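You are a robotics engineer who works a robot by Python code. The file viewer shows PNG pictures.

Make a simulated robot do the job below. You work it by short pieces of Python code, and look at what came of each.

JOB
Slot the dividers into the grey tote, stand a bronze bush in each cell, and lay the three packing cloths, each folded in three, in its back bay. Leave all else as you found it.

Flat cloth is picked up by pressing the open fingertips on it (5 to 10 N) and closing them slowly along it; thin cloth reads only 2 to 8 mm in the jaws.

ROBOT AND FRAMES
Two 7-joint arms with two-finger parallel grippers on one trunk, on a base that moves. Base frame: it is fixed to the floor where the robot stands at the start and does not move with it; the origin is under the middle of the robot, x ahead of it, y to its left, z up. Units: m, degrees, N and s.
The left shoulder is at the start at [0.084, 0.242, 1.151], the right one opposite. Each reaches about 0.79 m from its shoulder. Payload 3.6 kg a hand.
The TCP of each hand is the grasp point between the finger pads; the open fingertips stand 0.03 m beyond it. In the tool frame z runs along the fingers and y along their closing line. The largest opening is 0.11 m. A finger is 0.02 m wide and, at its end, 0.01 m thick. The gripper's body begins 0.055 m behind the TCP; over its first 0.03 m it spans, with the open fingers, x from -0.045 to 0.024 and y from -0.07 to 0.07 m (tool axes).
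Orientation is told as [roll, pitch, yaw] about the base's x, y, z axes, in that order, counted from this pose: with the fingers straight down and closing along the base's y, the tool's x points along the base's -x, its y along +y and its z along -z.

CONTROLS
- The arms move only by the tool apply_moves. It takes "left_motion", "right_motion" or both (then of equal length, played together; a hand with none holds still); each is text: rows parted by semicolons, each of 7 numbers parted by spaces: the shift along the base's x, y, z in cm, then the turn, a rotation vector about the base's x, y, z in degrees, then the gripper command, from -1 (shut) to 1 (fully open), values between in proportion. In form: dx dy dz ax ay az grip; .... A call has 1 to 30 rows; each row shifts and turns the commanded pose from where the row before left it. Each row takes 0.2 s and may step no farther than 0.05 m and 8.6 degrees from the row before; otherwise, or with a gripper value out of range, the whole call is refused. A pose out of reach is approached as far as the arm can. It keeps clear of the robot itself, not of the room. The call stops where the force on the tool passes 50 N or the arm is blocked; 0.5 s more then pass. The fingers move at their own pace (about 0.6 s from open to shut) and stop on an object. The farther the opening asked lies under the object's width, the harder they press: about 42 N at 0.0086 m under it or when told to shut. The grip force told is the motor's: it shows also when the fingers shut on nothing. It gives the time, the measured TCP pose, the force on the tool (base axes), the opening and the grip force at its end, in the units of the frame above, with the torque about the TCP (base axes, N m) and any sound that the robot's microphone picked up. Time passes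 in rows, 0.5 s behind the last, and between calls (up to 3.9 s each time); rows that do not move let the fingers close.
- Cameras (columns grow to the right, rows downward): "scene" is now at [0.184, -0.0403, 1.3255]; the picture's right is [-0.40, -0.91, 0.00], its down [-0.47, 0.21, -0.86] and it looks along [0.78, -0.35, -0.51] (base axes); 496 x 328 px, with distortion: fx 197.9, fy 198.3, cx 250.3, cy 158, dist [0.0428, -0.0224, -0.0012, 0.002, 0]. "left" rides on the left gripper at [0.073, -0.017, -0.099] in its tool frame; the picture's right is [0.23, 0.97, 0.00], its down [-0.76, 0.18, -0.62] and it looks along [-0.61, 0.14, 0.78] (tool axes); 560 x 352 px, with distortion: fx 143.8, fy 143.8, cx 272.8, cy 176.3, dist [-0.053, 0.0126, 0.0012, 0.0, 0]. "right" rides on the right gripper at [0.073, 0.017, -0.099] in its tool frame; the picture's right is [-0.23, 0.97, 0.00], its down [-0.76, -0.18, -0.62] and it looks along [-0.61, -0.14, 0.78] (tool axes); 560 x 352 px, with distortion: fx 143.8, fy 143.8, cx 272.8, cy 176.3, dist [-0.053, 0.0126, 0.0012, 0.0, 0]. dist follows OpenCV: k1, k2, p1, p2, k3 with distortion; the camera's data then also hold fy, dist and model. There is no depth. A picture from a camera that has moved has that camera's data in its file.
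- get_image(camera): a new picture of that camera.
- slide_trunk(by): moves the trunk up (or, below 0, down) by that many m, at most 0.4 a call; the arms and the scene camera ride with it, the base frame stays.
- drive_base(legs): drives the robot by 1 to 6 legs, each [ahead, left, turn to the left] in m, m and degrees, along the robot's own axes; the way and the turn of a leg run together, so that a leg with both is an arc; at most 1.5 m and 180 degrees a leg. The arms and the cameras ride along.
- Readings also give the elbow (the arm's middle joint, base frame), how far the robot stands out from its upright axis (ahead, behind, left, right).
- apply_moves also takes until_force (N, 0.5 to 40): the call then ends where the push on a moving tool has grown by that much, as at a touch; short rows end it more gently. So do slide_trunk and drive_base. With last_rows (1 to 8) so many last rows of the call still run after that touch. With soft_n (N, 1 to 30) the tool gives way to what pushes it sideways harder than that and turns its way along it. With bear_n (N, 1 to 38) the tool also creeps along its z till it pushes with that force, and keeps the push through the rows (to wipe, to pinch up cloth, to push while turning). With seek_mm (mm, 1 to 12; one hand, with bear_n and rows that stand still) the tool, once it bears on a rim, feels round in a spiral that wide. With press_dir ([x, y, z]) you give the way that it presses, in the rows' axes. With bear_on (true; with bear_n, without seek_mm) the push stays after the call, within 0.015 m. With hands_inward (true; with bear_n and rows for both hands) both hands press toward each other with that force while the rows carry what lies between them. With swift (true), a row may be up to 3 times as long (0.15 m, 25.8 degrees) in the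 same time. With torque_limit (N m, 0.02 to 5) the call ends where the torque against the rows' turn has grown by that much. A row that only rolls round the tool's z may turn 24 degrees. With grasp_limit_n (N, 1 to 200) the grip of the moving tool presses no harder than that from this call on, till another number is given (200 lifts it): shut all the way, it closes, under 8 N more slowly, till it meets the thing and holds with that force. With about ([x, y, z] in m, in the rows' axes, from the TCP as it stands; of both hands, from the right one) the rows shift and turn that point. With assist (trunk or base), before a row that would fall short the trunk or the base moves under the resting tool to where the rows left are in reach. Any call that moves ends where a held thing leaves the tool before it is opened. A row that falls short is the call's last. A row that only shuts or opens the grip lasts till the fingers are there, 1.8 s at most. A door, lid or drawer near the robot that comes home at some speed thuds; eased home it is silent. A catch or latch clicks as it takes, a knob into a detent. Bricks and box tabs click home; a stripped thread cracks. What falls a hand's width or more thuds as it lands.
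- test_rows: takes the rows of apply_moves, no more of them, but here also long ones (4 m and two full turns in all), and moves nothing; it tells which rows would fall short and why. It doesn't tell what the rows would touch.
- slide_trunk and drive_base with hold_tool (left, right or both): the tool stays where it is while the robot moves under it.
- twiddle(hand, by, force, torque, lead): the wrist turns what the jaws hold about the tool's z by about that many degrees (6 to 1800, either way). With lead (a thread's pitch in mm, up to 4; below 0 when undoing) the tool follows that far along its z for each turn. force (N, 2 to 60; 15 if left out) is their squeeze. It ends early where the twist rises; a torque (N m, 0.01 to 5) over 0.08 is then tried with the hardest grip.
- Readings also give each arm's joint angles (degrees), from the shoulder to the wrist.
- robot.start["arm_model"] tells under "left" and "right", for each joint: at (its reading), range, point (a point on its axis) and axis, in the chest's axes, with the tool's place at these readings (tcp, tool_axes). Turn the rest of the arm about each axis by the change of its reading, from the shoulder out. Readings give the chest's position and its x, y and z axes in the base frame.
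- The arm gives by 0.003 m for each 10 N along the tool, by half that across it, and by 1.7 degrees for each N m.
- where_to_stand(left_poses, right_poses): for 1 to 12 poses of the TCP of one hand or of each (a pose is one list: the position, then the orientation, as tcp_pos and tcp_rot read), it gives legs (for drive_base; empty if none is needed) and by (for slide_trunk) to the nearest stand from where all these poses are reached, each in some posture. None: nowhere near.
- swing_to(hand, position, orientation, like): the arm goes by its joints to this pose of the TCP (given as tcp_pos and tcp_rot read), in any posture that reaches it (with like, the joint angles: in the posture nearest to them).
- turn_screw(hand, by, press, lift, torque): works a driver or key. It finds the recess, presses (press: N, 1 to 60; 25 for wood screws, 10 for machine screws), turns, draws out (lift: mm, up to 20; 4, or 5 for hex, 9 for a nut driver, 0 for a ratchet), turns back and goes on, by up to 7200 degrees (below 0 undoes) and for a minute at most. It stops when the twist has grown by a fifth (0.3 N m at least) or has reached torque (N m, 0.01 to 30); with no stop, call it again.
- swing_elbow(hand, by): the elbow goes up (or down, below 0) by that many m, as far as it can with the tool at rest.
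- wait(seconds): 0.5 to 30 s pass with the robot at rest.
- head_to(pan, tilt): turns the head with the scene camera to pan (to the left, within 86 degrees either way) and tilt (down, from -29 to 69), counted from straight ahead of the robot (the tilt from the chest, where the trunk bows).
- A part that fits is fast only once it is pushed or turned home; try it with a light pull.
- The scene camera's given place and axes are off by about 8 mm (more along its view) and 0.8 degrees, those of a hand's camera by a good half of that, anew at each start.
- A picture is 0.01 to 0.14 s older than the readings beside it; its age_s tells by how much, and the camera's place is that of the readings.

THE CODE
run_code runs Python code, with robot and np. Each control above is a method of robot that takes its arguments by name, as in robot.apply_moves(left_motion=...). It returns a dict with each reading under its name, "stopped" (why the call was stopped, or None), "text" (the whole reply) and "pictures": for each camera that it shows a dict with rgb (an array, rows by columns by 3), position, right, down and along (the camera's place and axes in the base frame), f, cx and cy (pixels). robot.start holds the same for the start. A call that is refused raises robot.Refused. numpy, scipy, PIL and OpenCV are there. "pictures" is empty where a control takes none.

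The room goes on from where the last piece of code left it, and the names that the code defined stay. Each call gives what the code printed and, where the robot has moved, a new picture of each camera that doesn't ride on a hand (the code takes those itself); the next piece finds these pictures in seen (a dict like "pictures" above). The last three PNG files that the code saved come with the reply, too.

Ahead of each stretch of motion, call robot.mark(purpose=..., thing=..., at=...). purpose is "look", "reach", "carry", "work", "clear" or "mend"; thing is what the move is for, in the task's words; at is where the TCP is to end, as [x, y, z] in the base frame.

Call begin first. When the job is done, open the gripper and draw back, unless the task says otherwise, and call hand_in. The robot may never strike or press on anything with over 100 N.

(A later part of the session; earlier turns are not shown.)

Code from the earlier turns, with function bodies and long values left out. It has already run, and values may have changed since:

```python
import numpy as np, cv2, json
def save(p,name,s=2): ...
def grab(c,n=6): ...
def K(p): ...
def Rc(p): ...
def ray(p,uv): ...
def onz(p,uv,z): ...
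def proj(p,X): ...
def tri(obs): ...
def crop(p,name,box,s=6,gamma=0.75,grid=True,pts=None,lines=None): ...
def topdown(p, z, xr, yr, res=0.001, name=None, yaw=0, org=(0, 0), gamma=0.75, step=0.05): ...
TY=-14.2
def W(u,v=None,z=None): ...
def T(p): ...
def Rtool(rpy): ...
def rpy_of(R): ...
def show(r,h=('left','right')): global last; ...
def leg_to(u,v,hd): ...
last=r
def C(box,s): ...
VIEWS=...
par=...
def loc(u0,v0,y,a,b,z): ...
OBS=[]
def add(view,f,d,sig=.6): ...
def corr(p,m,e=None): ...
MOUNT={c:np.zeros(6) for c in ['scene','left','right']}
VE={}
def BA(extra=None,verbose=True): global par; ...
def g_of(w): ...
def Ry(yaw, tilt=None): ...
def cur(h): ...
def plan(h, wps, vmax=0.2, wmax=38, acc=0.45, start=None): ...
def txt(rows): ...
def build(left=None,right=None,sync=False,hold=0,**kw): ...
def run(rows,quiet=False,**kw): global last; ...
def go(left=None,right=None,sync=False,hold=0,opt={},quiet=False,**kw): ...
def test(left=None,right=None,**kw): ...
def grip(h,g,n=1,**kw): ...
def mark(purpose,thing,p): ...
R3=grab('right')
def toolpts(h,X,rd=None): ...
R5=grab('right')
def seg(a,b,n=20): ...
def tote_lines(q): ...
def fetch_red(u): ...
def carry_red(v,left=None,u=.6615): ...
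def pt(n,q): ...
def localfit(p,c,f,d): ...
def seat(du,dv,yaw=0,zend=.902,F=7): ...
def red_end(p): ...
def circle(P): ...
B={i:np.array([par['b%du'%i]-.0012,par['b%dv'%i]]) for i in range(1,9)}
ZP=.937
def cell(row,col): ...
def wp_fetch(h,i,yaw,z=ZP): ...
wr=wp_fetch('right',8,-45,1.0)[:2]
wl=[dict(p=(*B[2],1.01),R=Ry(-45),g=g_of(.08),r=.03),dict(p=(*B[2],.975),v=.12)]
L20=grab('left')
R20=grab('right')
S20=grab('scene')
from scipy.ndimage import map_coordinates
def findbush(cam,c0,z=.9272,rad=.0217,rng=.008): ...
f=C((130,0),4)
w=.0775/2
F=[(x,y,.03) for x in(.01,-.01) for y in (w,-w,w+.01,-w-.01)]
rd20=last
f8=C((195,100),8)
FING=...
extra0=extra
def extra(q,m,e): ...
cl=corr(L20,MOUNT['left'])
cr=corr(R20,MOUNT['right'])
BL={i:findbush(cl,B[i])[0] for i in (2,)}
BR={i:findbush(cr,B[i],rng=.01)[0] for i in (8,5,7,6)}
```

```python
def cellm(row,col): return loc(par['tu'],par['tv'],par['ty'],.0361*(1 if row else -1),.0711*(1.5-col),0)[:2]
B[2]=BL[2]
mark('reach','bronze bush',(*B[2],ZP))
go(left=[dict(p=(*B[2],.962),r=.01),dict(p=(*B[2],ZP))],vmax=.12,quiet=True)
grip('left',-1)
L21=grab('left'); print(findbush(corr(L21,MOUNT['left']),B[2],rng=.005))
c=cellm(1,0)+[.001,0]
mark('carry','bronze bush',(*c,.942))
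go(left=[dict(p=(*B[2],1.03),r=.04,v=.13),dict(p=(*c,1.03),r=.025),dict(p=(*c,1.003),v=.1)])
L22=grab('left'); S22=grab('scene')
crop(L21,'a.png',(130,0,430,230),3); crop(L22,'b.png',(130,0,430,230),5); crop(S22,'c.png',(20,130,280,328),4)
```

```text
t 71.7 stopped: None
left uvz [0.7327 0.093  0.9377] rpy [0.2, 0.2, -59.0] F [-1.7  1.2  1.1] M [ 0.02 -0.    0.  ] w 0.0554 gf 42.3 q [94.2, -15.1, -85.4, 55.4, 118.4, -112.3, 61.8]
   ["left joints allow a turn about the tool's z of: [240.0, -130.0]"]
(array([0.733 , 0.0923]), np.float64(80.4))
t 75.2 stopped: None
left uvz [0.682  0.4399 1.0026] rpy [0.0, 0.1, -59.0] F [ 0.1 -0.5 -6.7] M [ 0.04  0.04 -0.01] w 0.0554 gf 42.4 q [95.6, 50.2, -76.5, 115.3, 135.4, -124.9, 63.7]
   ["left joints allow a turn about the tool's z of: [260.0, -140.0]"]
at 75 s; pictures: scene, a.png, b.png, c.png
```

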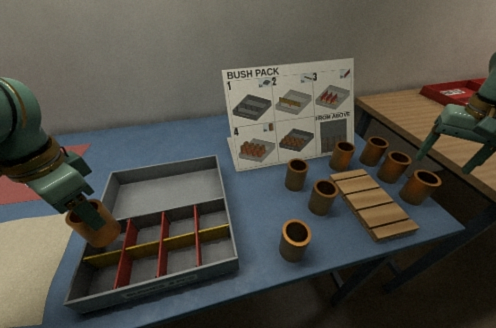

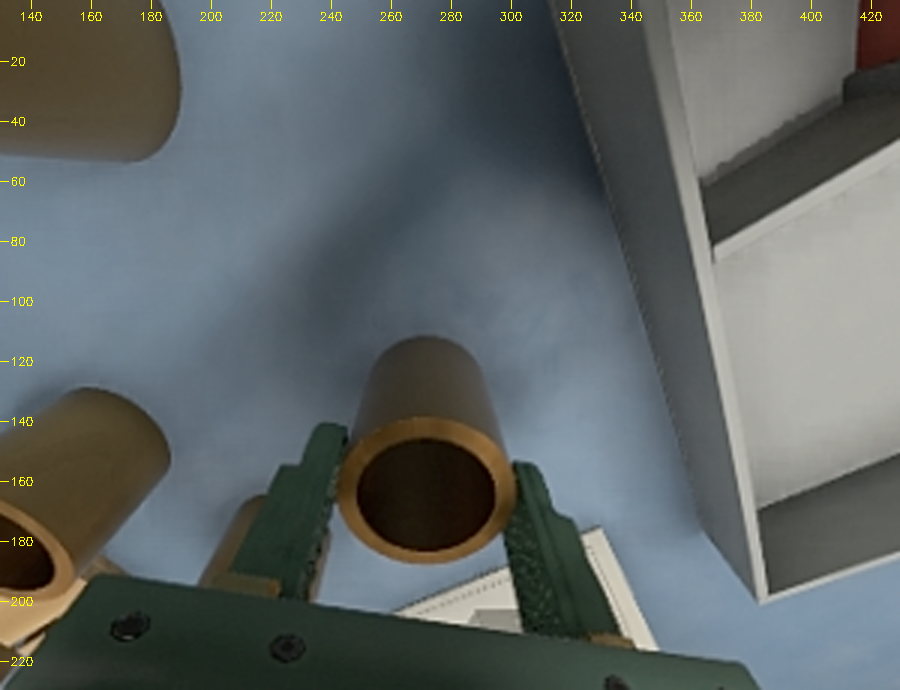

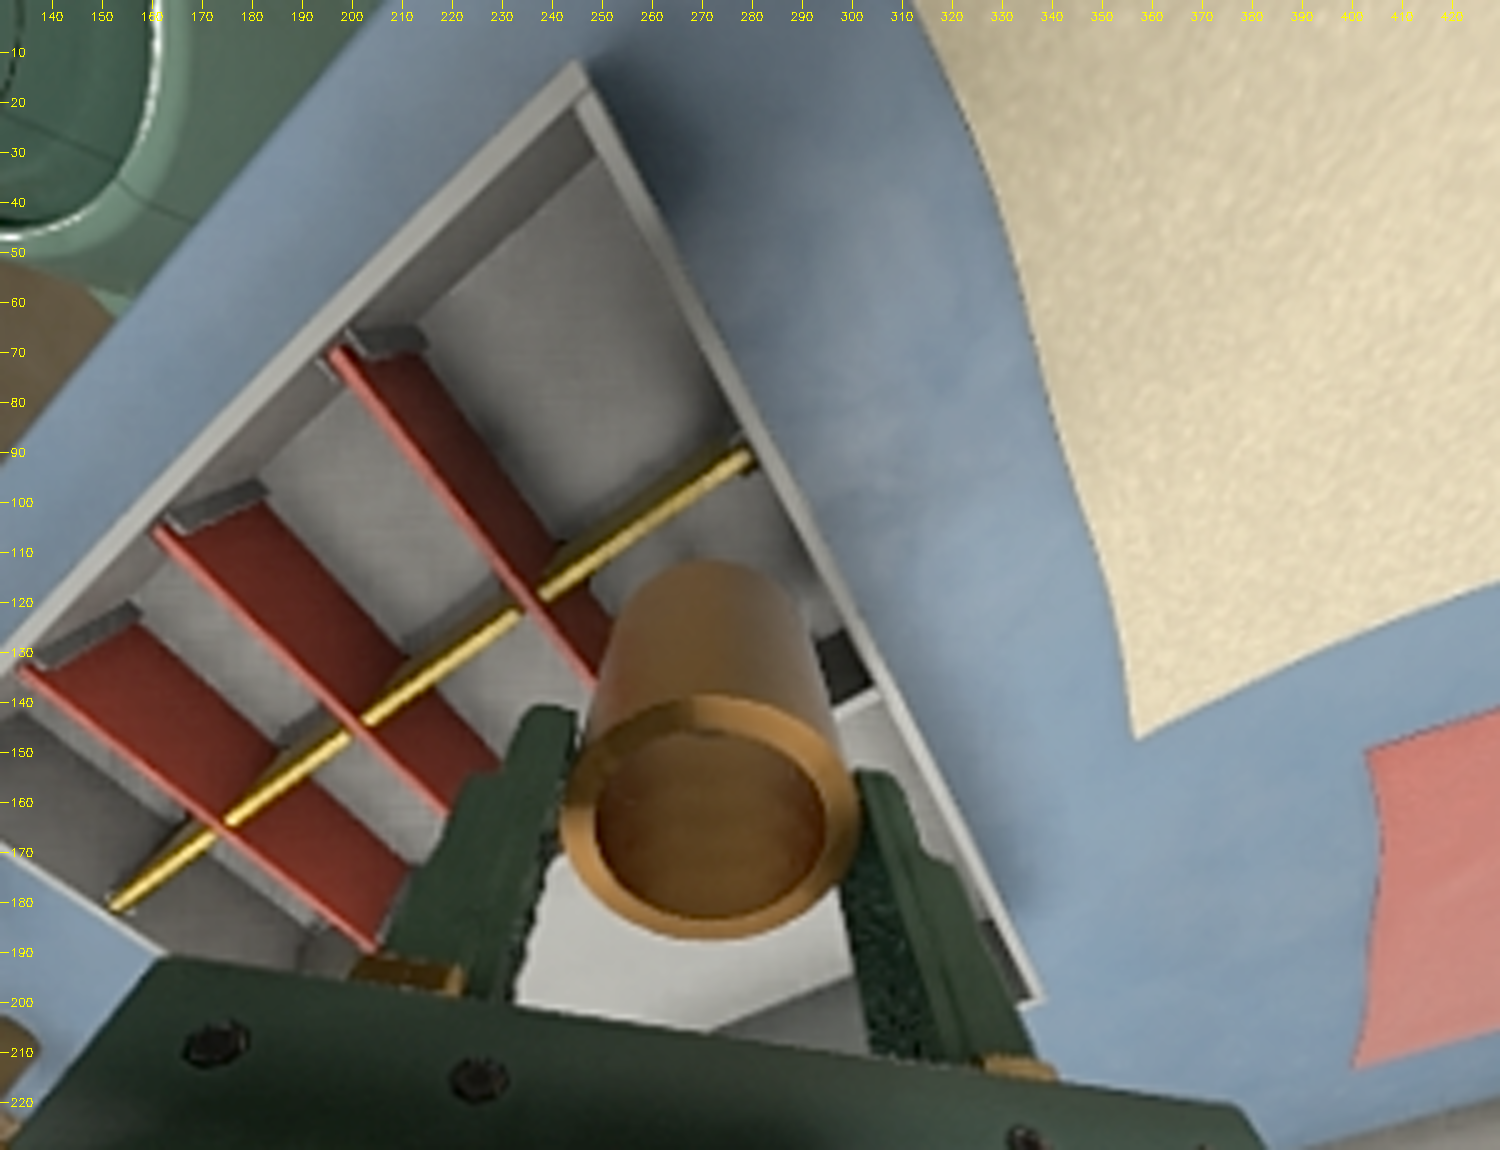

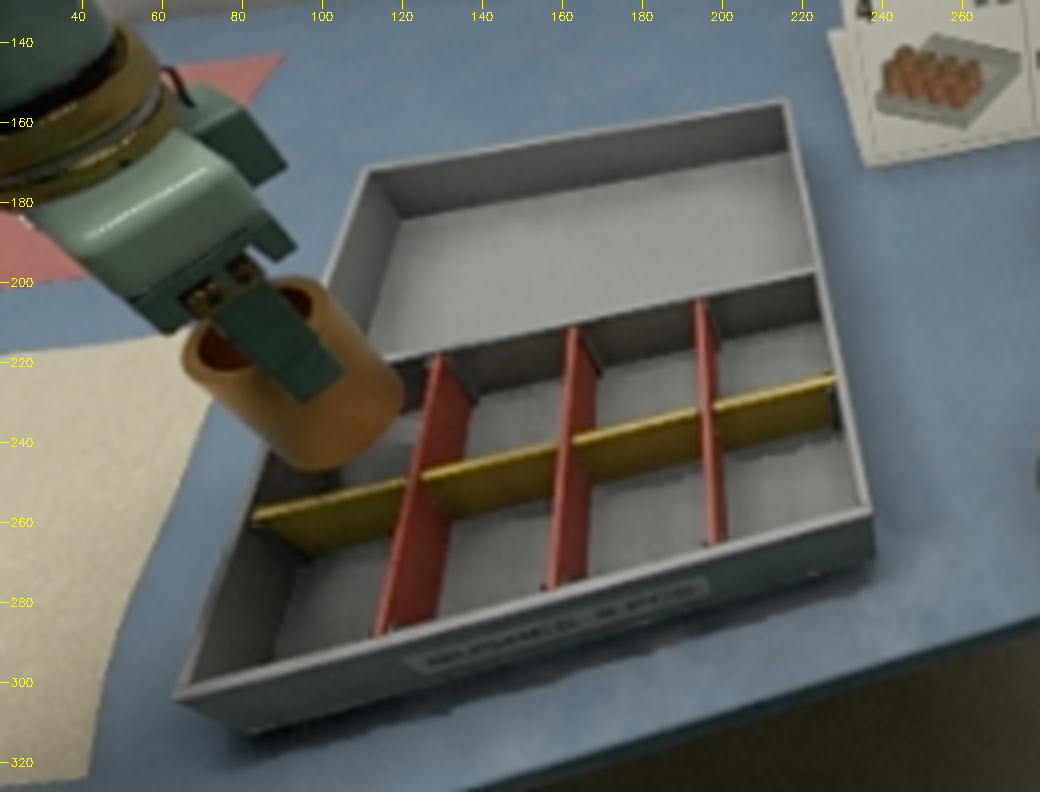

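```python
f=C((130,0),5)
q,cam=localfit(L22,'left',f,dict(TotFL=(577,58),TitFL=(572,108),YL=(749,455),Y1=(530,606),Y2=(357,728),Y3=(222,826),YR=(110,908),TitML=(875,686),TotBL=(1046,1002)))
def cellq(q,row,col): return loc(q['tu'],q['tv'],q['ty'],.0361*(1 if row else -1),.0711*(1.5-col),0)[:2]
p,_=cur('left'); held=findbush(cam,p[:2],z=p[2]-.0094,rng=.005); print(held,p,cellq(q,1,0)); qL=q
c=cellq(q,1,0)-(held[0]-p[:2]); assert np.linalg.norm(c-p[:2])<.006
def set_bush(h,c,pre=None):
    if pre is not None: go(**{h:pre},quiet=True)
    r=go(**{h:[dict(p=(*c,.934))]},vmax=.025,opt=dict(until_force=5),quiet=True)
    assert r['stopped'] and .936<r[h+'_tcp_pos'][2]<.948
    mark('clear','bronze bush',(*c,1.0))
    grip(h,g_of(.074),quiet=True)
set_bush('left',c,[dict(p=(*c,.998),r=.003,v=.06),dict(p=(*c,.948),v=.08)])
B[1]=np.array([par['b1u']+.003,par['b1v']+.001])
mark('reach','bronze bush',(*B[1],ZP))
go(left=wp_fetch('left',1,-45),vmax=.22)
L23=grab('left'); print(findbush(corr(L23,MOUNT['left']),B[1]),B[1])
crop(L23,'a.png',(130,0,430,230),3)
```

```text
tote u,v,ztop,yaw [ 0.6428  0.3338  0.9047 -0.3605] {'TotFL': [-0.1, 0.2], 'TitFL': [0.0, 0.2], 'YL': [0.2, -0.4], 'Y1': [0.3, -0.5], 'Y2': [-0.1, -0.1], 'Y3': [-0.5, 0.3], 'YR': [0.4, -0.2], 'TitML': [-0.3, -0.1], 'TotBL': [0.2, 0.8]}
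(array([0.681 , 0.4397]), np.float64(51.7)) [0.682  0.4399 1.0026] [0.6796 0.4402]
t 77.8 stopped: stopped in row 4 (left hand): the force on the tool changed by as much as was asked; the commanded pose now lies on the row's line, as far along as the tool got
left uvz [0.6806 0.4403 0.9425] rpy [0.0, 0.1, -59.0] F [ 0.8 -1.1 -4.3] M [ 0.    0.02 -0.01] w 0.0554 gf 42.3 q [86.0, 50.6, -76.1, 116.1, 123.4, -118.9, 59.2]
   ["left joints allow a turn about the tool's z of: [260.0, -120.0]", "stopped in row 4 (left hand): the force on the tool changed by as much as was asked; the commanded pose now lies on the row's line, as far along as the tool got"]
t 81.9 stopped: None
left uvz [0.5789 0.0645 0.9372] rpy [0.0, -0.2, -59.5] F [-0.1 -0.   0. ] M [-0.02 -0.   -0.01] w 0.0772 gf 0.0 q [95.2, -14.9, -90.3, 86.7, 120.7, -110.3, 91.7]
   ["left joints allow a turn about the tool's z of: [290.0, -100.0]"]
(array([0.582 , 0.0632]), np.float64(84.2)) [0.5798 0.0652]
at 82 s; pictures: scene, a.png
```

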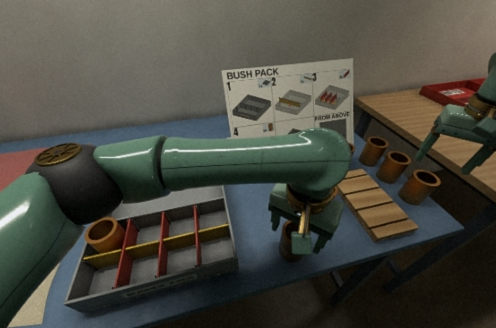

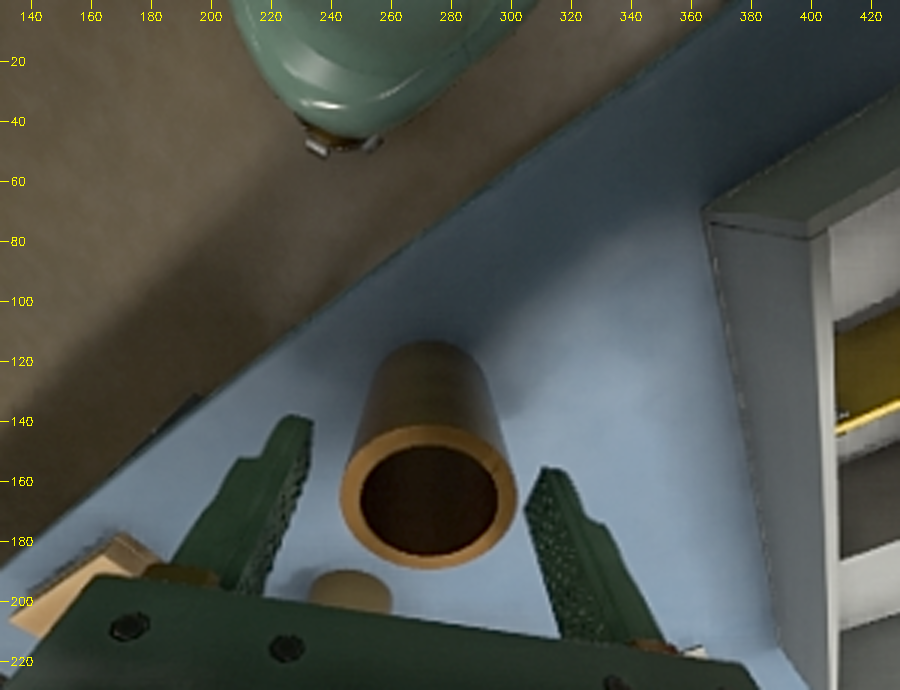

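```python
def close_on(h,i):
    p,_=cur(h); cam=corr(grab(h,3),MOUNT[h]); c,s=findbush(cam,p[:2],z=.9283,rng=.009)
    d=c-p[:2]; print('bush',i,'off',d,s); assert s>40 and np.linalg.norm(d)<.009
    if np.linalg.norm(d)>.002: run({h:np.array([np.r_[W(*d,0)*100,0,0,0,g_of(.068)]])},quiet=True)
    grip(h,-1,quiet=True); assert .052<last[h+'_gripper_width']<.058
    p,_=cur(h); cam=corr(grab(h,3),MOUNT[h]); c,s=findbush(cam,p[:2],z=.9283,rng=.005)
    print('held off',c-p[:2],s); return c-p[:2]
off=close_on('left',1)
c=cellq(qL,0,0)-off; p,_=cur('left')
mark('carry','bronze bush',(*c,.942))
B[8]=BR[8]
go(left=[dict(p=(*p[:2],1.035),r=.04,v=.13),dict(p=(*c,1.035),r=.028),dict(p=(*c,.948),v=.09)],right=[dict(p=(*B[8],.975),r=.02),dict(p=(*B[8],ZP),v=.1)])
set_bush('left',c)
S24=grab('scene'); crop(S24,'c.png',(20,130,280,328),4)
R24=grab('right'); crop(R24,'a.png',(130,0,430,230),3)
```

```text
bush 1 off [ 0.0022 -0.0008] 84.1
held off [-0.0002 -0.0003] 66.3
t 87.9 stopped: None
left uvz [0.6082 0.4415 0.9479] rpy [0.1, 0.2, -59.6] F [-0.4 -0.2 -6.5] M [ 0.04 -0.04 -0.01] w 0.0558 gf 41.7 q [86.9, 57.4, -78.0, 132.7, 124.7, -117.5, 68.2]
right uvz [ 0.6335 -0.3121  0.9374] rpy [0.2, -0.1, -58.8] F [-0.2  0.  -0.5] M [ 0.   -0.04  0.01] w 0.0775 gf 0.1 q [108.2, 90.3, -102.3, 100.3, -123.0, 103.2, -157.4]
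   ["left joints allow a turn about the tool's z of: [270.0, -110.0]", "right joints allow a turn about the tool's z of: [330.0, -10.0]"]
t 89.1 stopped: stopped in row 3 (left hand): the force on the tool changed by as much as was asked; the commanded pose now lies on the row's line, as far along as the tool got
left uvz [0.6078 0.441  0.943 ] rpy [0.1, 0.2, -59.6] F [ 0.1  0.7 -4.9] M [ 0.05  0.05 -0.02] w 0.0558 gf 42.4 q [86.2, 57.2, -78.2, 132.6, 123.7, -117.2, 68.0]
   ["left joints allow a turn about the tool's z of: [270.0, -110.0]", "stopped in row 3 (left hand): the force on the tool changed by as much as was asked; the commanded pose now lies on the row's line, as far along as the tool got"]
at 90 s; pictures: scene, c.png, a.png
```

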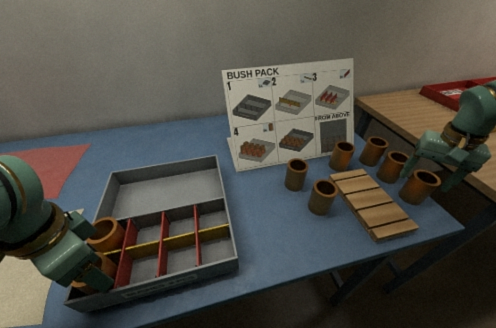

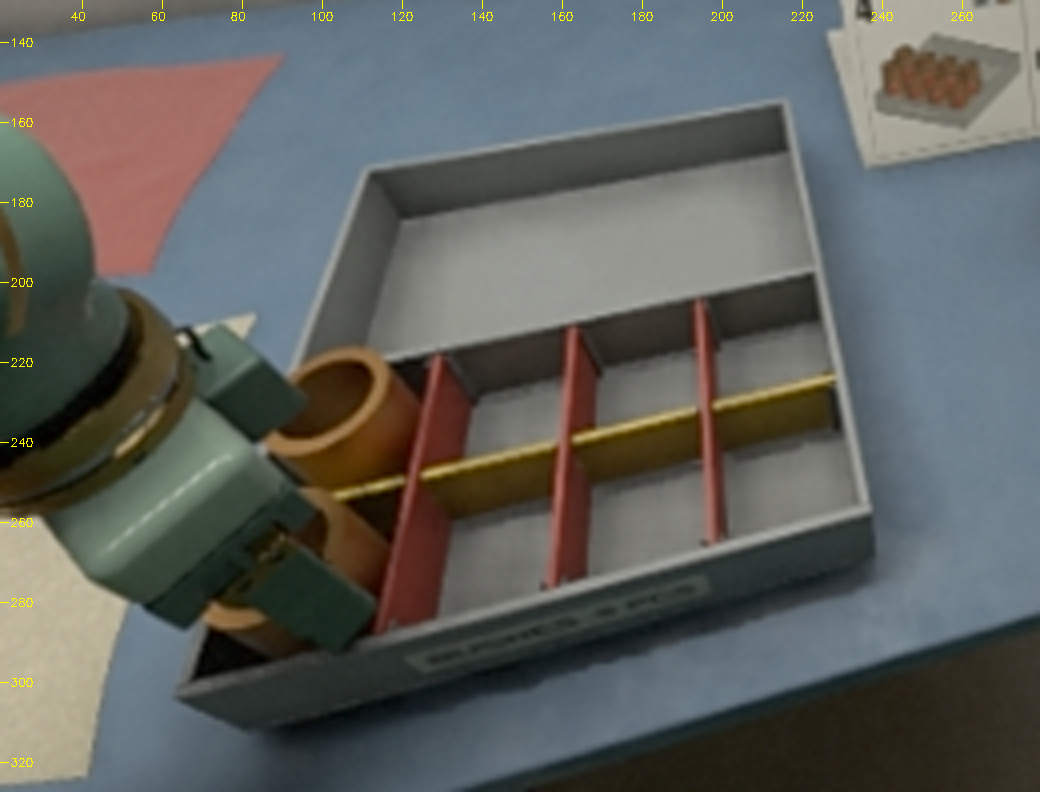

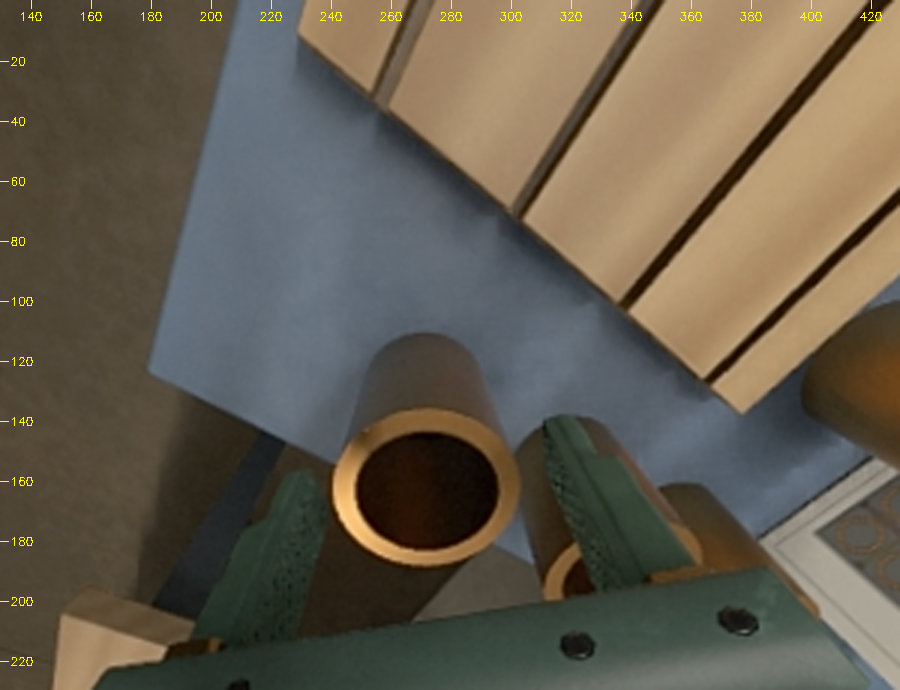

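```python
mark('reach','bronze bush',(*B[8],ZP))
off=close_on('right',8)
c=cell(1,1)-off; p,_=cur('right'); pl,_=cur('left')
mark('carry','bronze bush',(*c,.942))
go(left=[dict(p=(*pl[:2],1.02),r=.04,v=.13),dict(p=(.62,.64,1.04),R=Ry(0),g=g_of(.08))],right=[dict(p=(*p[:2],1.042),r=.035,v=.13),dict(p=(*c,1.042),r=.028),dict(p=(*c,1.003),v=.09)],vmax=.22)
R25=grab('right'); crop(R25,'a.png',(130,0,430,230),5)
```

```text
bush 8 off [-0.001   0.0022] 101.4
held off [0.0005 0.0005] 86.5
t 96.6 stopped: None
left uvz [0.6204 0.6403 1.0395] rpy [-0.3, -0.1, -14.0] F [ 0.  -0.4  0.1] M [0.04 0.   0.  ] w 0.0799 gf 0.1 q [104.1, 84.8, -78.6, 117.2, 144.1, -129.4, 79.9]
right uvz [0.6763 0.3681 1.0027] rpy [0.4, -0.2, -58.9] F [ 0.2  0.  -6.6] M [-0.02 -0.01  0.01] w 0.0554 gf 42.0 q [103.9, -14.8, -86.1, 67.6, -126.5, 115.1, -90.7]
   ["left joints allow a turn about the tool's z of: [250.0, -90.0]", "right joints allow a turn about the tool's z of: [280.0, -80.0]"]
at 97 s; pictures: scene, a.png
```

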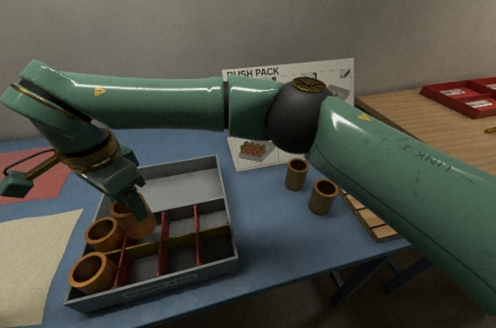

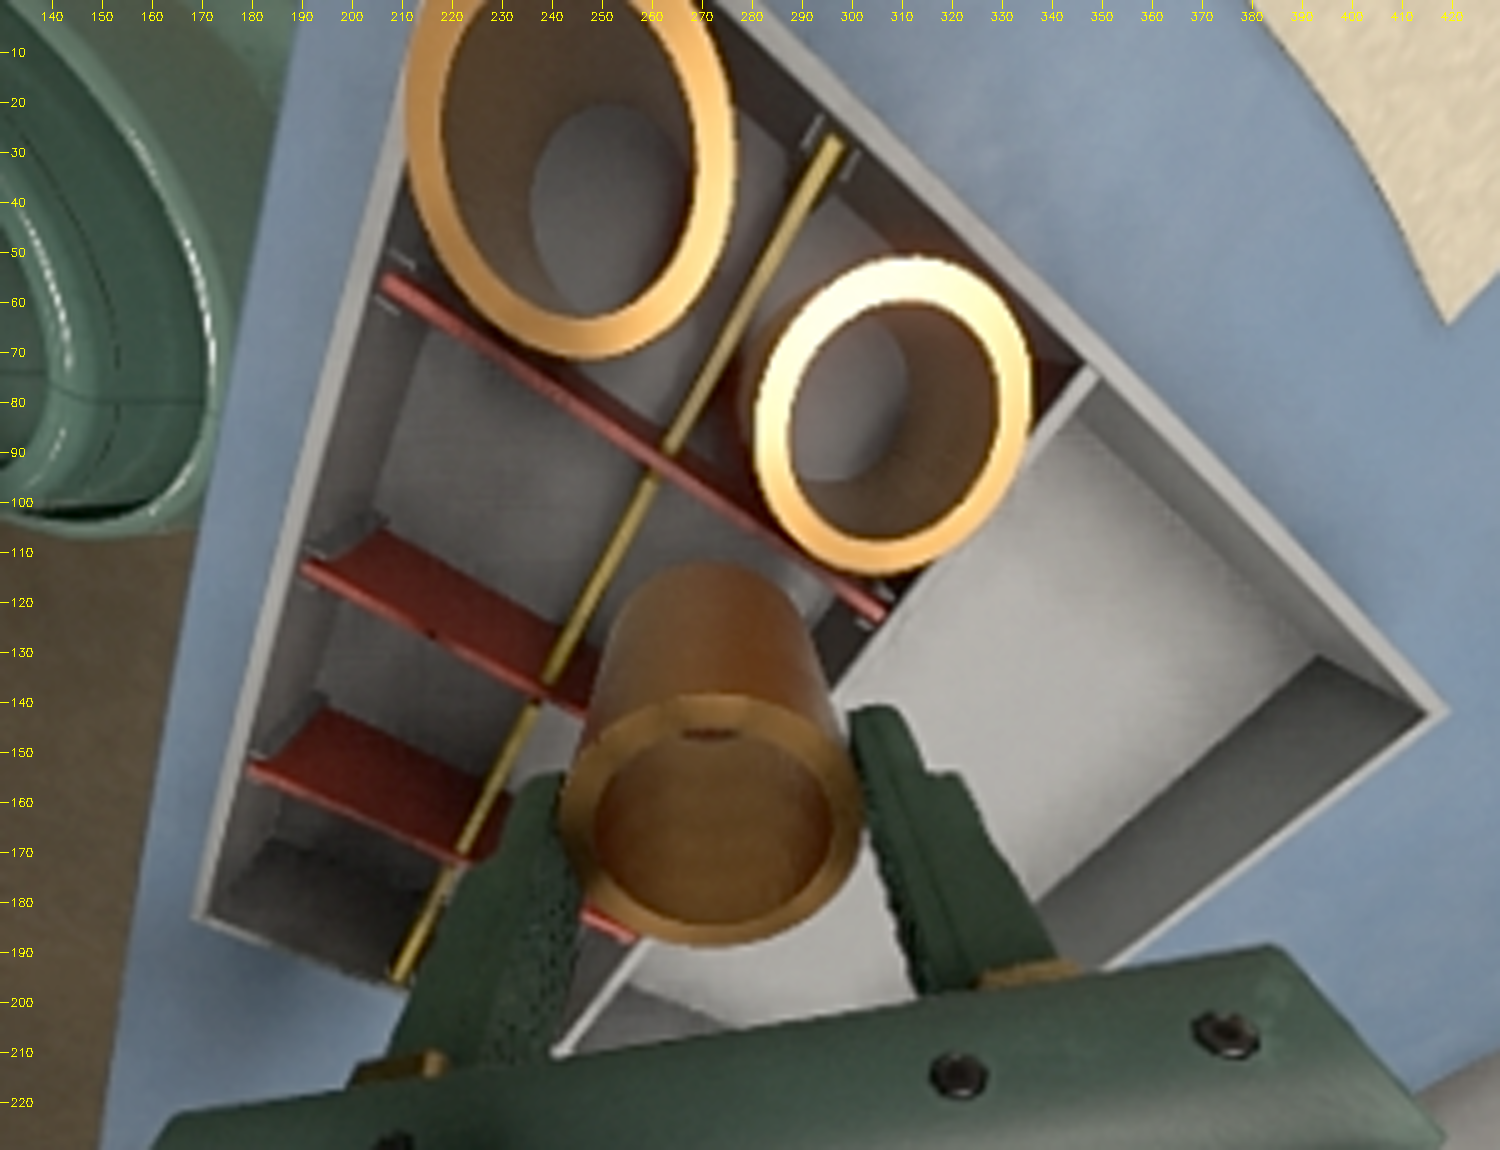

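```python
f=C((130,0),5)
q,cam=localfit(R25,'right',f,dict(YL=(836,139),Y1=(662,462),Y2=(541,692),Y3=(459,858),YR=(398,978),TitML=(1087,361),TotBL=(1450,711),TitBL=(1428,713),TotFR=(191,918),TifBL=(1320,655)))
qR=q; p,_=cur('right'); print(cellq(q,1,1),p,off)
c=cellq(q,1,1)-off; assert np.linalg.norm(c-p[:2])<.005
set_bush('right',c,[dict(p=(*c,.998),r=.003,v=.06),dict(p=(*c,.948),v=.08)])
for i in (5,6,7): B[i]=BR[i]
B[3]=np.array([par['b3u']+.001,par['b3v']]); B[4]=np.array([par['b4u']+.001,par['b4v']])
def do_bush(i,row,col):
    mark('reach','bronze bush',(*B[i],ZP))
    go(right=wp_fetch('right',i,-45),vmax=.23,quiet=True)
    off=close_on('right',i)
    c=cellq(qR,row,col)-off; p,_=cur('right')
    mark('carry','bronze bush',(*c,.942))
    r=go(right=[dict(p=(*p[:2],1.042),r=.035,v=.13),dict(p=(*c,1.042),r=.028),dict(p=(*c,.948),v=.085)],vmax=.22)
    assert not r['stopped'] and r['right_contact_force'][2]<-4.5
    set_bush('right',c)
do_bush(7,0,1)
R26=grab('right'); crop(R26,'a.png',(130,0,430,230),3)
```

```text
tote u,v,ztop,yaw [ 0.6407  0.3322  0.9056 -0.0842] {'YL': [-0.1, -0.7], 'Y1': [-0.1, 0.2], 'Y2': [0.1, 0.3], 'Y3': [-0.2, -0.0], 'YR': [0.2, -0.3], 'TitML': [-0.8, 0.3], 'TotBL': [0.3, 0.2], 'TitBL': [0.1, 0.7], 'TotFR': [0.7, -0.9], 'TifBL': [0.3, 0.0]}
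[0.6769 0.3677] [0.6763 0.3681 1.0027] [0.0005 0.0005]
t 99.1 stopped: stopped in row 3 (right hand): the force on the tool changed by as much as was asked; the commanded pose now lies on the row's line, as far along as the tool got
right uvz [0.6758 0.3668 0.9424] rpy [0.3, -0.3, -58.9] F [ 0.2 -0.1 -6.4] M [-0.06 -0.01  0.02] w 0.0554 gf 42.0 q [97.2, -14.4, -89.9, 68.4, -128.5, 109.0, -87.3]
   ["right joints allow a turn about the tool's z of: [270.0, -90.0]", "stopped in row 3 (right hand): the force on the tool changed by as much as was asked; the commanded pose now lies on the row's line, as far along as the tool got"]
bush 7 off [0.     0.0032] 101.9
held off [0.001  0.0008] 85.8
t 111.6 stopped: None
right uvz [0.6046 0.3677 0.9475] rpy [0.0, 0.3, -59.1] F [-0.   0.2 -6.7] M [-0.03 -0.03  0.  ] w 0.0554 gf 41.6 q [96.8, -13.1, -89.2, 84.0, -129.3, 110.9, -73.8]
   ["right joints allow a turn about the tool's z of: [260.0, -100.0]"]
t 112.7 stopped: stopped in row 3 (right hand): the force on the tool changed by as much as was asked; the commanded pose now lies on the row's line, as far along as the tool got
right uvz [0.6038 0.3672 0.9426] rpy [0.0, 0.4, -59.1] F [-0.1  0.1 -6.7] M [-0.02 -0.03  0.02] w 0.0554 gf 41.6 q [96.4, -13.0, -89.6, 84.2, -129.4, 110.3, -73.4]
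   ["right joints allow a turn about the tool's z of: [260.0, -100.0]", "stopped in row 3 (right hand): the force on the tool changed by as much as was asked; the commanded pose now lies on the row's line, as far along as the tool got"]
at 113 s; pictures: scene, a.png
```

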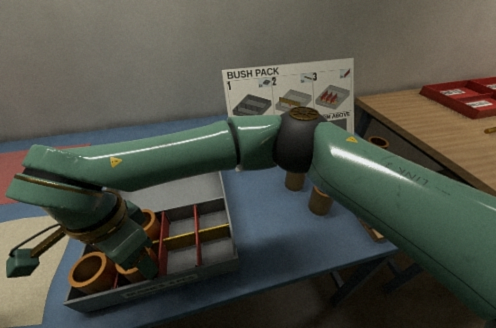

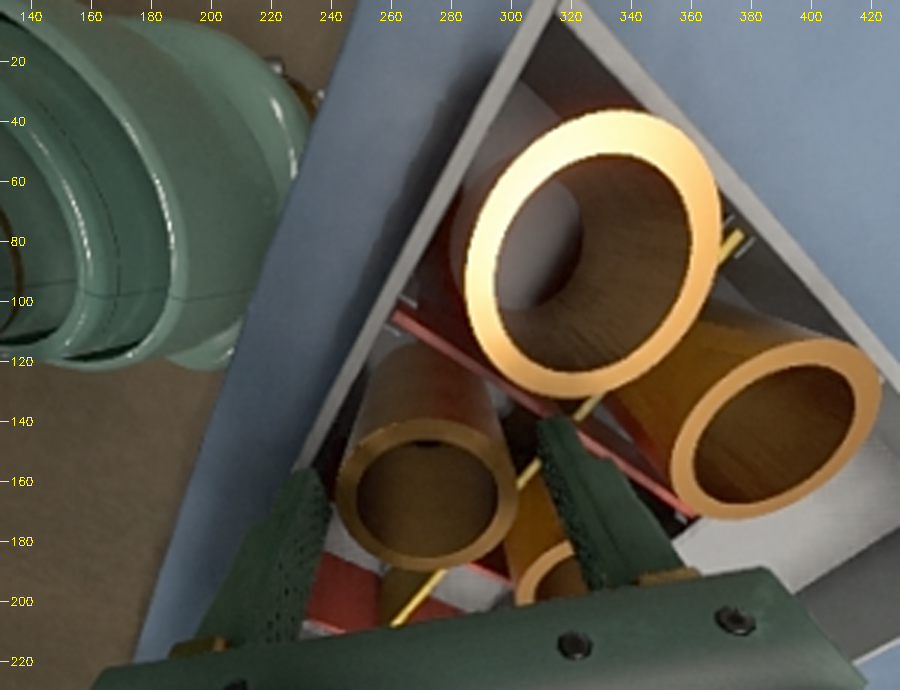

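```python
B[6]=B[6]+[0,.0025]; B[5]=B[5]+[0,.002]
do_bush(6,1,2)
do_bush(5,0,2)
```

```text
bush 6 off [0.0008 0.0005] 96.8
held off [0.0005 0.0008] 85.3
t 124.3 stopped: None
right uvz [0.6758 0.296  0.9478] rpy [0.2, -0.2, -59.1] F [-0.4 -0.  -6.7] M [-0.   -0.06  0.  ] w 0.0558 gf 42.4 q [97.2, -0.5, -88.7, 85.7, -129.4, 110.9, -84.8]
   ["right joints allow a turn about the tool's z of: [270.0, -90.0]"]
t 125.6 stopped: stopped in row 4 (right hand): the force on the tool changed by as much as was asked; the commanded pose now lies on the row's line, as far along as the tool got
right uvz [0.6768 0.2963 0.9431] rpy [0.2, -0.1, -59.1] F [-0.3 -0.2 -6.7] M [ 0.01 -0.04  0.01] w 0.0558 gf 42.0 q [96.8, -0.6, -89.1, 85.4, -129.5, 110.3, -84.7]
   ["right joints allow a turn about the tool's z of: [270.0, -90.0]", "stopped in row 4 (right hand): the force on the tool changed by as much as was asked; the commanded pose now lies on the row's line, as far along as the tool got"]
bush 5 off [0.0005 0.0003] 94.1
held off [0.0005 0.0008] 84.0
t 136.1 stopped: None
right uvz [0.6038 0.297  0.9472] rpy [0.0, -0.2, -59.6] F [-0.4  0.4 -7. ] M [-0.06 -0.06  0.01] w 0.0558 gf 42.0 q [96.7, -0.2, -88.9, 100.4, -130.1, 112.1, -70.5]
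   ["right joints allow a turn about the tool's z of: [260.0, -110.0]"]
t 137.2 stopped: stopped in row 3 (right hand): the force on the tool changed by as much as was asked; the commanded pose now lies on the row's line, as far along as the tool got
right uvz [0.6038 0.2966 0.9433] rpy [0.0, -0.2, -59.6] F [-0.3  0.1 -6.9] M [-0.03 -0.05  0.01] w 0.0558 gf 41.6 q [96.5, -0.2, -89.4, 100.4, -130.2, 111.5, -70.3]
   ["right joints allow a turn about the tool's z of: [260.0, -110.0]", "stopped in row 3 (right hand): the force on the tool changed by as much as was asked; the commanded pose now lies on the row's line, as far along as the tool got"]
at 138 s; pictures: scene
```

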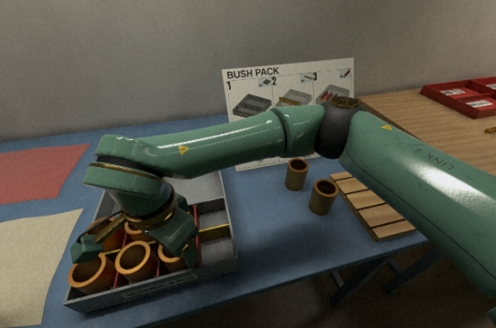

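```python
B[3]=B[3]+[.001,.001]; B[4]=B[4]+[.001,.001]
do_bush(3,1,3)
do_bush(4,0,3)
L27=grab('left',8); S27=grab('scene')
crop(L27,'a.png',(0,0,560,260),2.5)
topdown(corr(L27,MOUNT['left']),.849,(.48,1.25),(.35,1.25),.0008,'b.png',yaw=TY,gamma=1)
```

```text
bush 3 off [-0.0022  0.0012] 98.1
held off [0.0002 0.0005] 89.0
t 146.6 stopped: None
right uvz [0.6762 0.2257 0.9475] rpy [0.2, 0.2, -59.1] F [-0.2  0.1 -6.7] M [-0.02 -0.04  0.01] w 0.0551 gf 42.3 q [98.1, 12.5, -89.5, 98.5, -127.5, 109.6, -84.2]
   ["right joints allow a turn about the tool's z of: [280.0, -90.0]"]
t 147.8 stopped: stopped in row 3 (right hand): the force on the tool changed by as much as was asked; the commanded pose now lies on the row's line, as far along as the tool got
right uvz [0.676  0.2255 0.9425] rpy [0.0, 0.2, -59.1] F [-0.3  0.1 -6.7] M [-0.02 -0.05  0.01] w 0.0551 gf 42.2 q [97.8, 12.5, -90.0, 98.4, -127.6, 109.1, -84.0]
   ["right joints allow a turn about the tool's z of: [280.0, -90.0]", "stopped in row 3 (right hand): the force on the tool changed by as much as was asked; the commanded pose now lies on the row's line, as far along as the tool got"]
bush 4 off [-0.0025 -0.0013] 97.9
held off [-0.0002  0.001 ] 87.4
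t 157.1 stopped: None
right uvz [0.6045 0.2251 0.9482] rpy [0.1, -0.3, -59.1] F [-0.5  0.3 -6.6] M [-0.06 -0.06  0.01] w 0.0548 gf 41.7 q [97.3, 13.0, -89.1, 113.4, -129.4, 111.6, -70.9]
   ["right joints allow a turn about the tool's z of: [260.0, -110.0]"]
t 158.3 stopped: stopped in row 4 (right hand): the force on the tool changed by as much as was asked; the commanded pose now lies on the row's line, as far along as the tool got
right uvz [0.6043 0.225  0.9428] rpy [0.1, -0.3, -59.1] F [ 0.1 -0.4 -4.8] M [-0.03 -0.03  0.01] w 0.0548 gf 41.9 q [96.9, 13.0, -89.8, 113.3, -129.6, 111.0, -70.6]
   ["right joints allow a turn about the tool's z of: [260.0, -110.0]", "stopped in row 4 (right hand): the force on the tool changed by as much as was asked; the commanded pose now lies on the row's line, as far along as the tool got"]
at 159 s; pictures: scene, a.png, b.png
```

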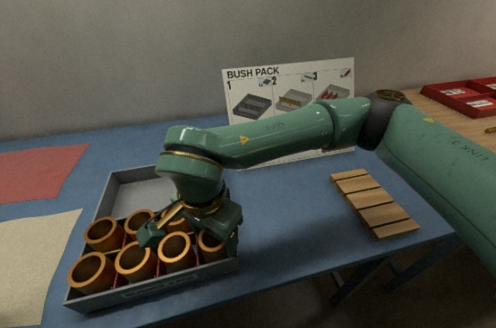

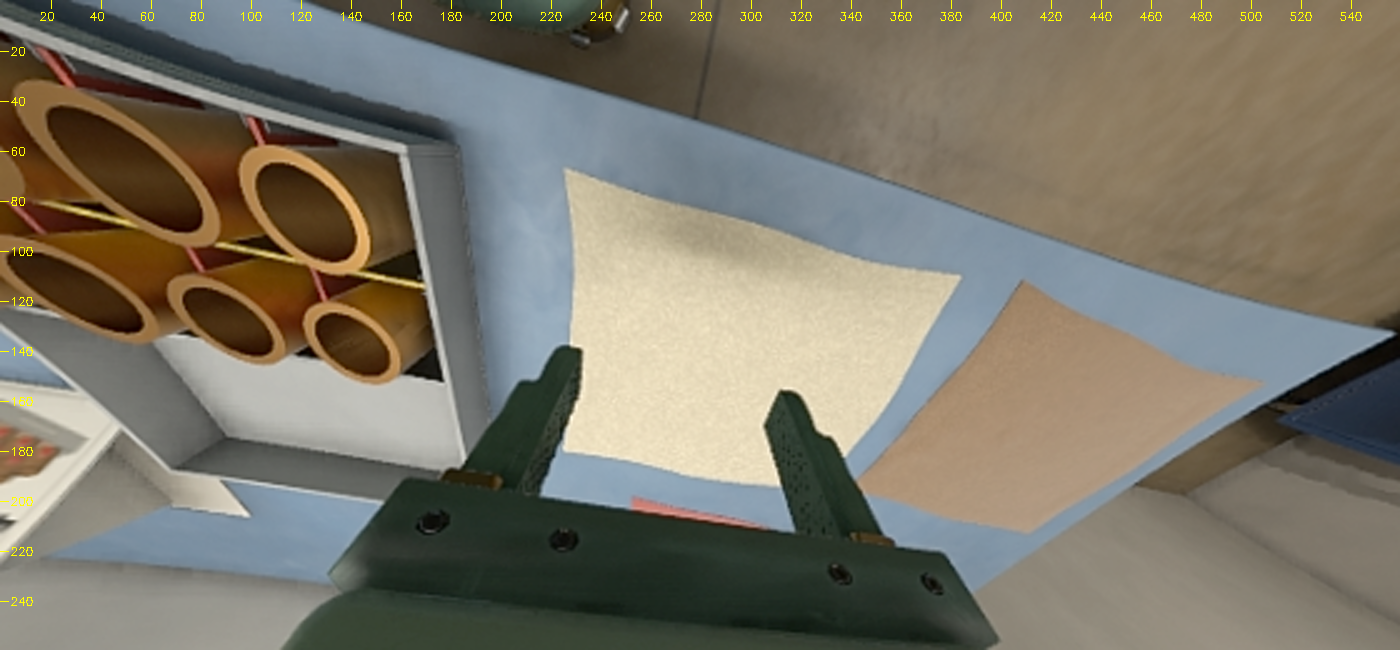

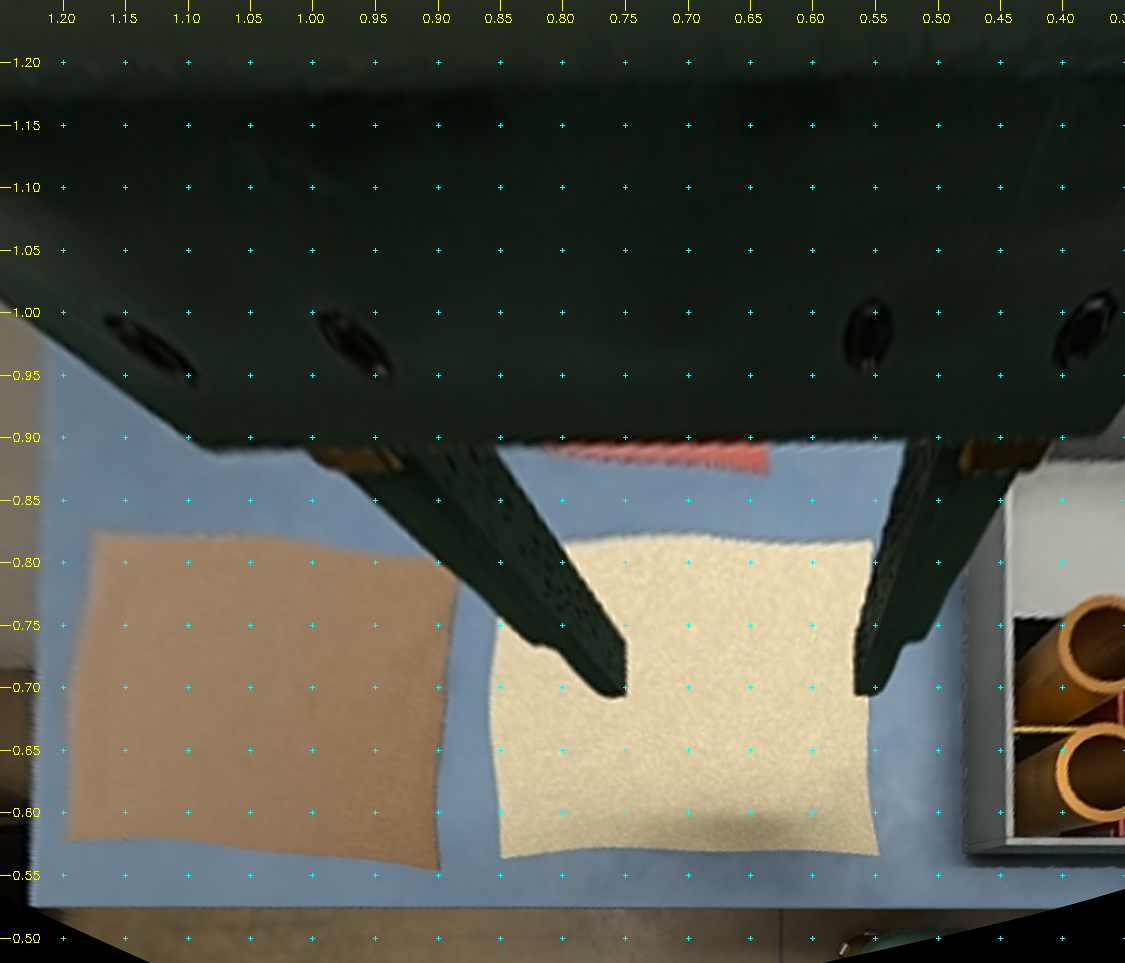

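```python
R27=grab('right',8)
crop(R5,'a.png',(0,0,280,300),4); crop(R27,'b.png',(0,0,330,260),4); crop(R3,'c.png',(0,0,280,300),4)
print(last['chest position'],T(last['chest position']),last['chest axes'],last['trunk travel left (down, up)'],last['stands out'],T(last['left_elbow']),T(last['right_elbow']))
for p in (R5,R27,R3): print(T(p['position']))
def pose(u,v,z,yaw=0,tilt=None): return W(u,v,z).tolist()+rpy_of(Ry(yaw,tilt)).tolist()
print(robot.where_to_stand(left_poses=[pose(.9,.65,.88)],right_poses=[pose(1.11,.65,.88)])['text'])
print(robot.where_to_stand(left_poses=[pose(.59,.58,.88),pose(.84,.44,1.2,-90),pose(.82,.44,.89,-90)],right_poses=[pose(.8,.58,.88),pose(.84,.225,1.2,-90),pose(.82,.225,.89,-90)])['text'])
```

```text
[0.341, 0.1397, 1.1525] [0.2963 0.2191 1.1525] [[0.9546, -0.2372, -0.1803], [0.2412, 0.9705, -0.0002], [0.175, -0.0433, 0.9836]] [-0.266, 0.497] [0.46, 0.32, 0.62, 0.34] [0.3686 0.7688 1.1591] [ 0.6266 -0.0631  1.1309]
[0.6618 0.4091 1.0655]
[0.5642 0.2905 1.0408]
[ 0.5916 -0.1093  1.0634]
legs: None
by: None
legs: None
by: None
at 159 s; pictures: scene, a.png, b.png, c.png
```

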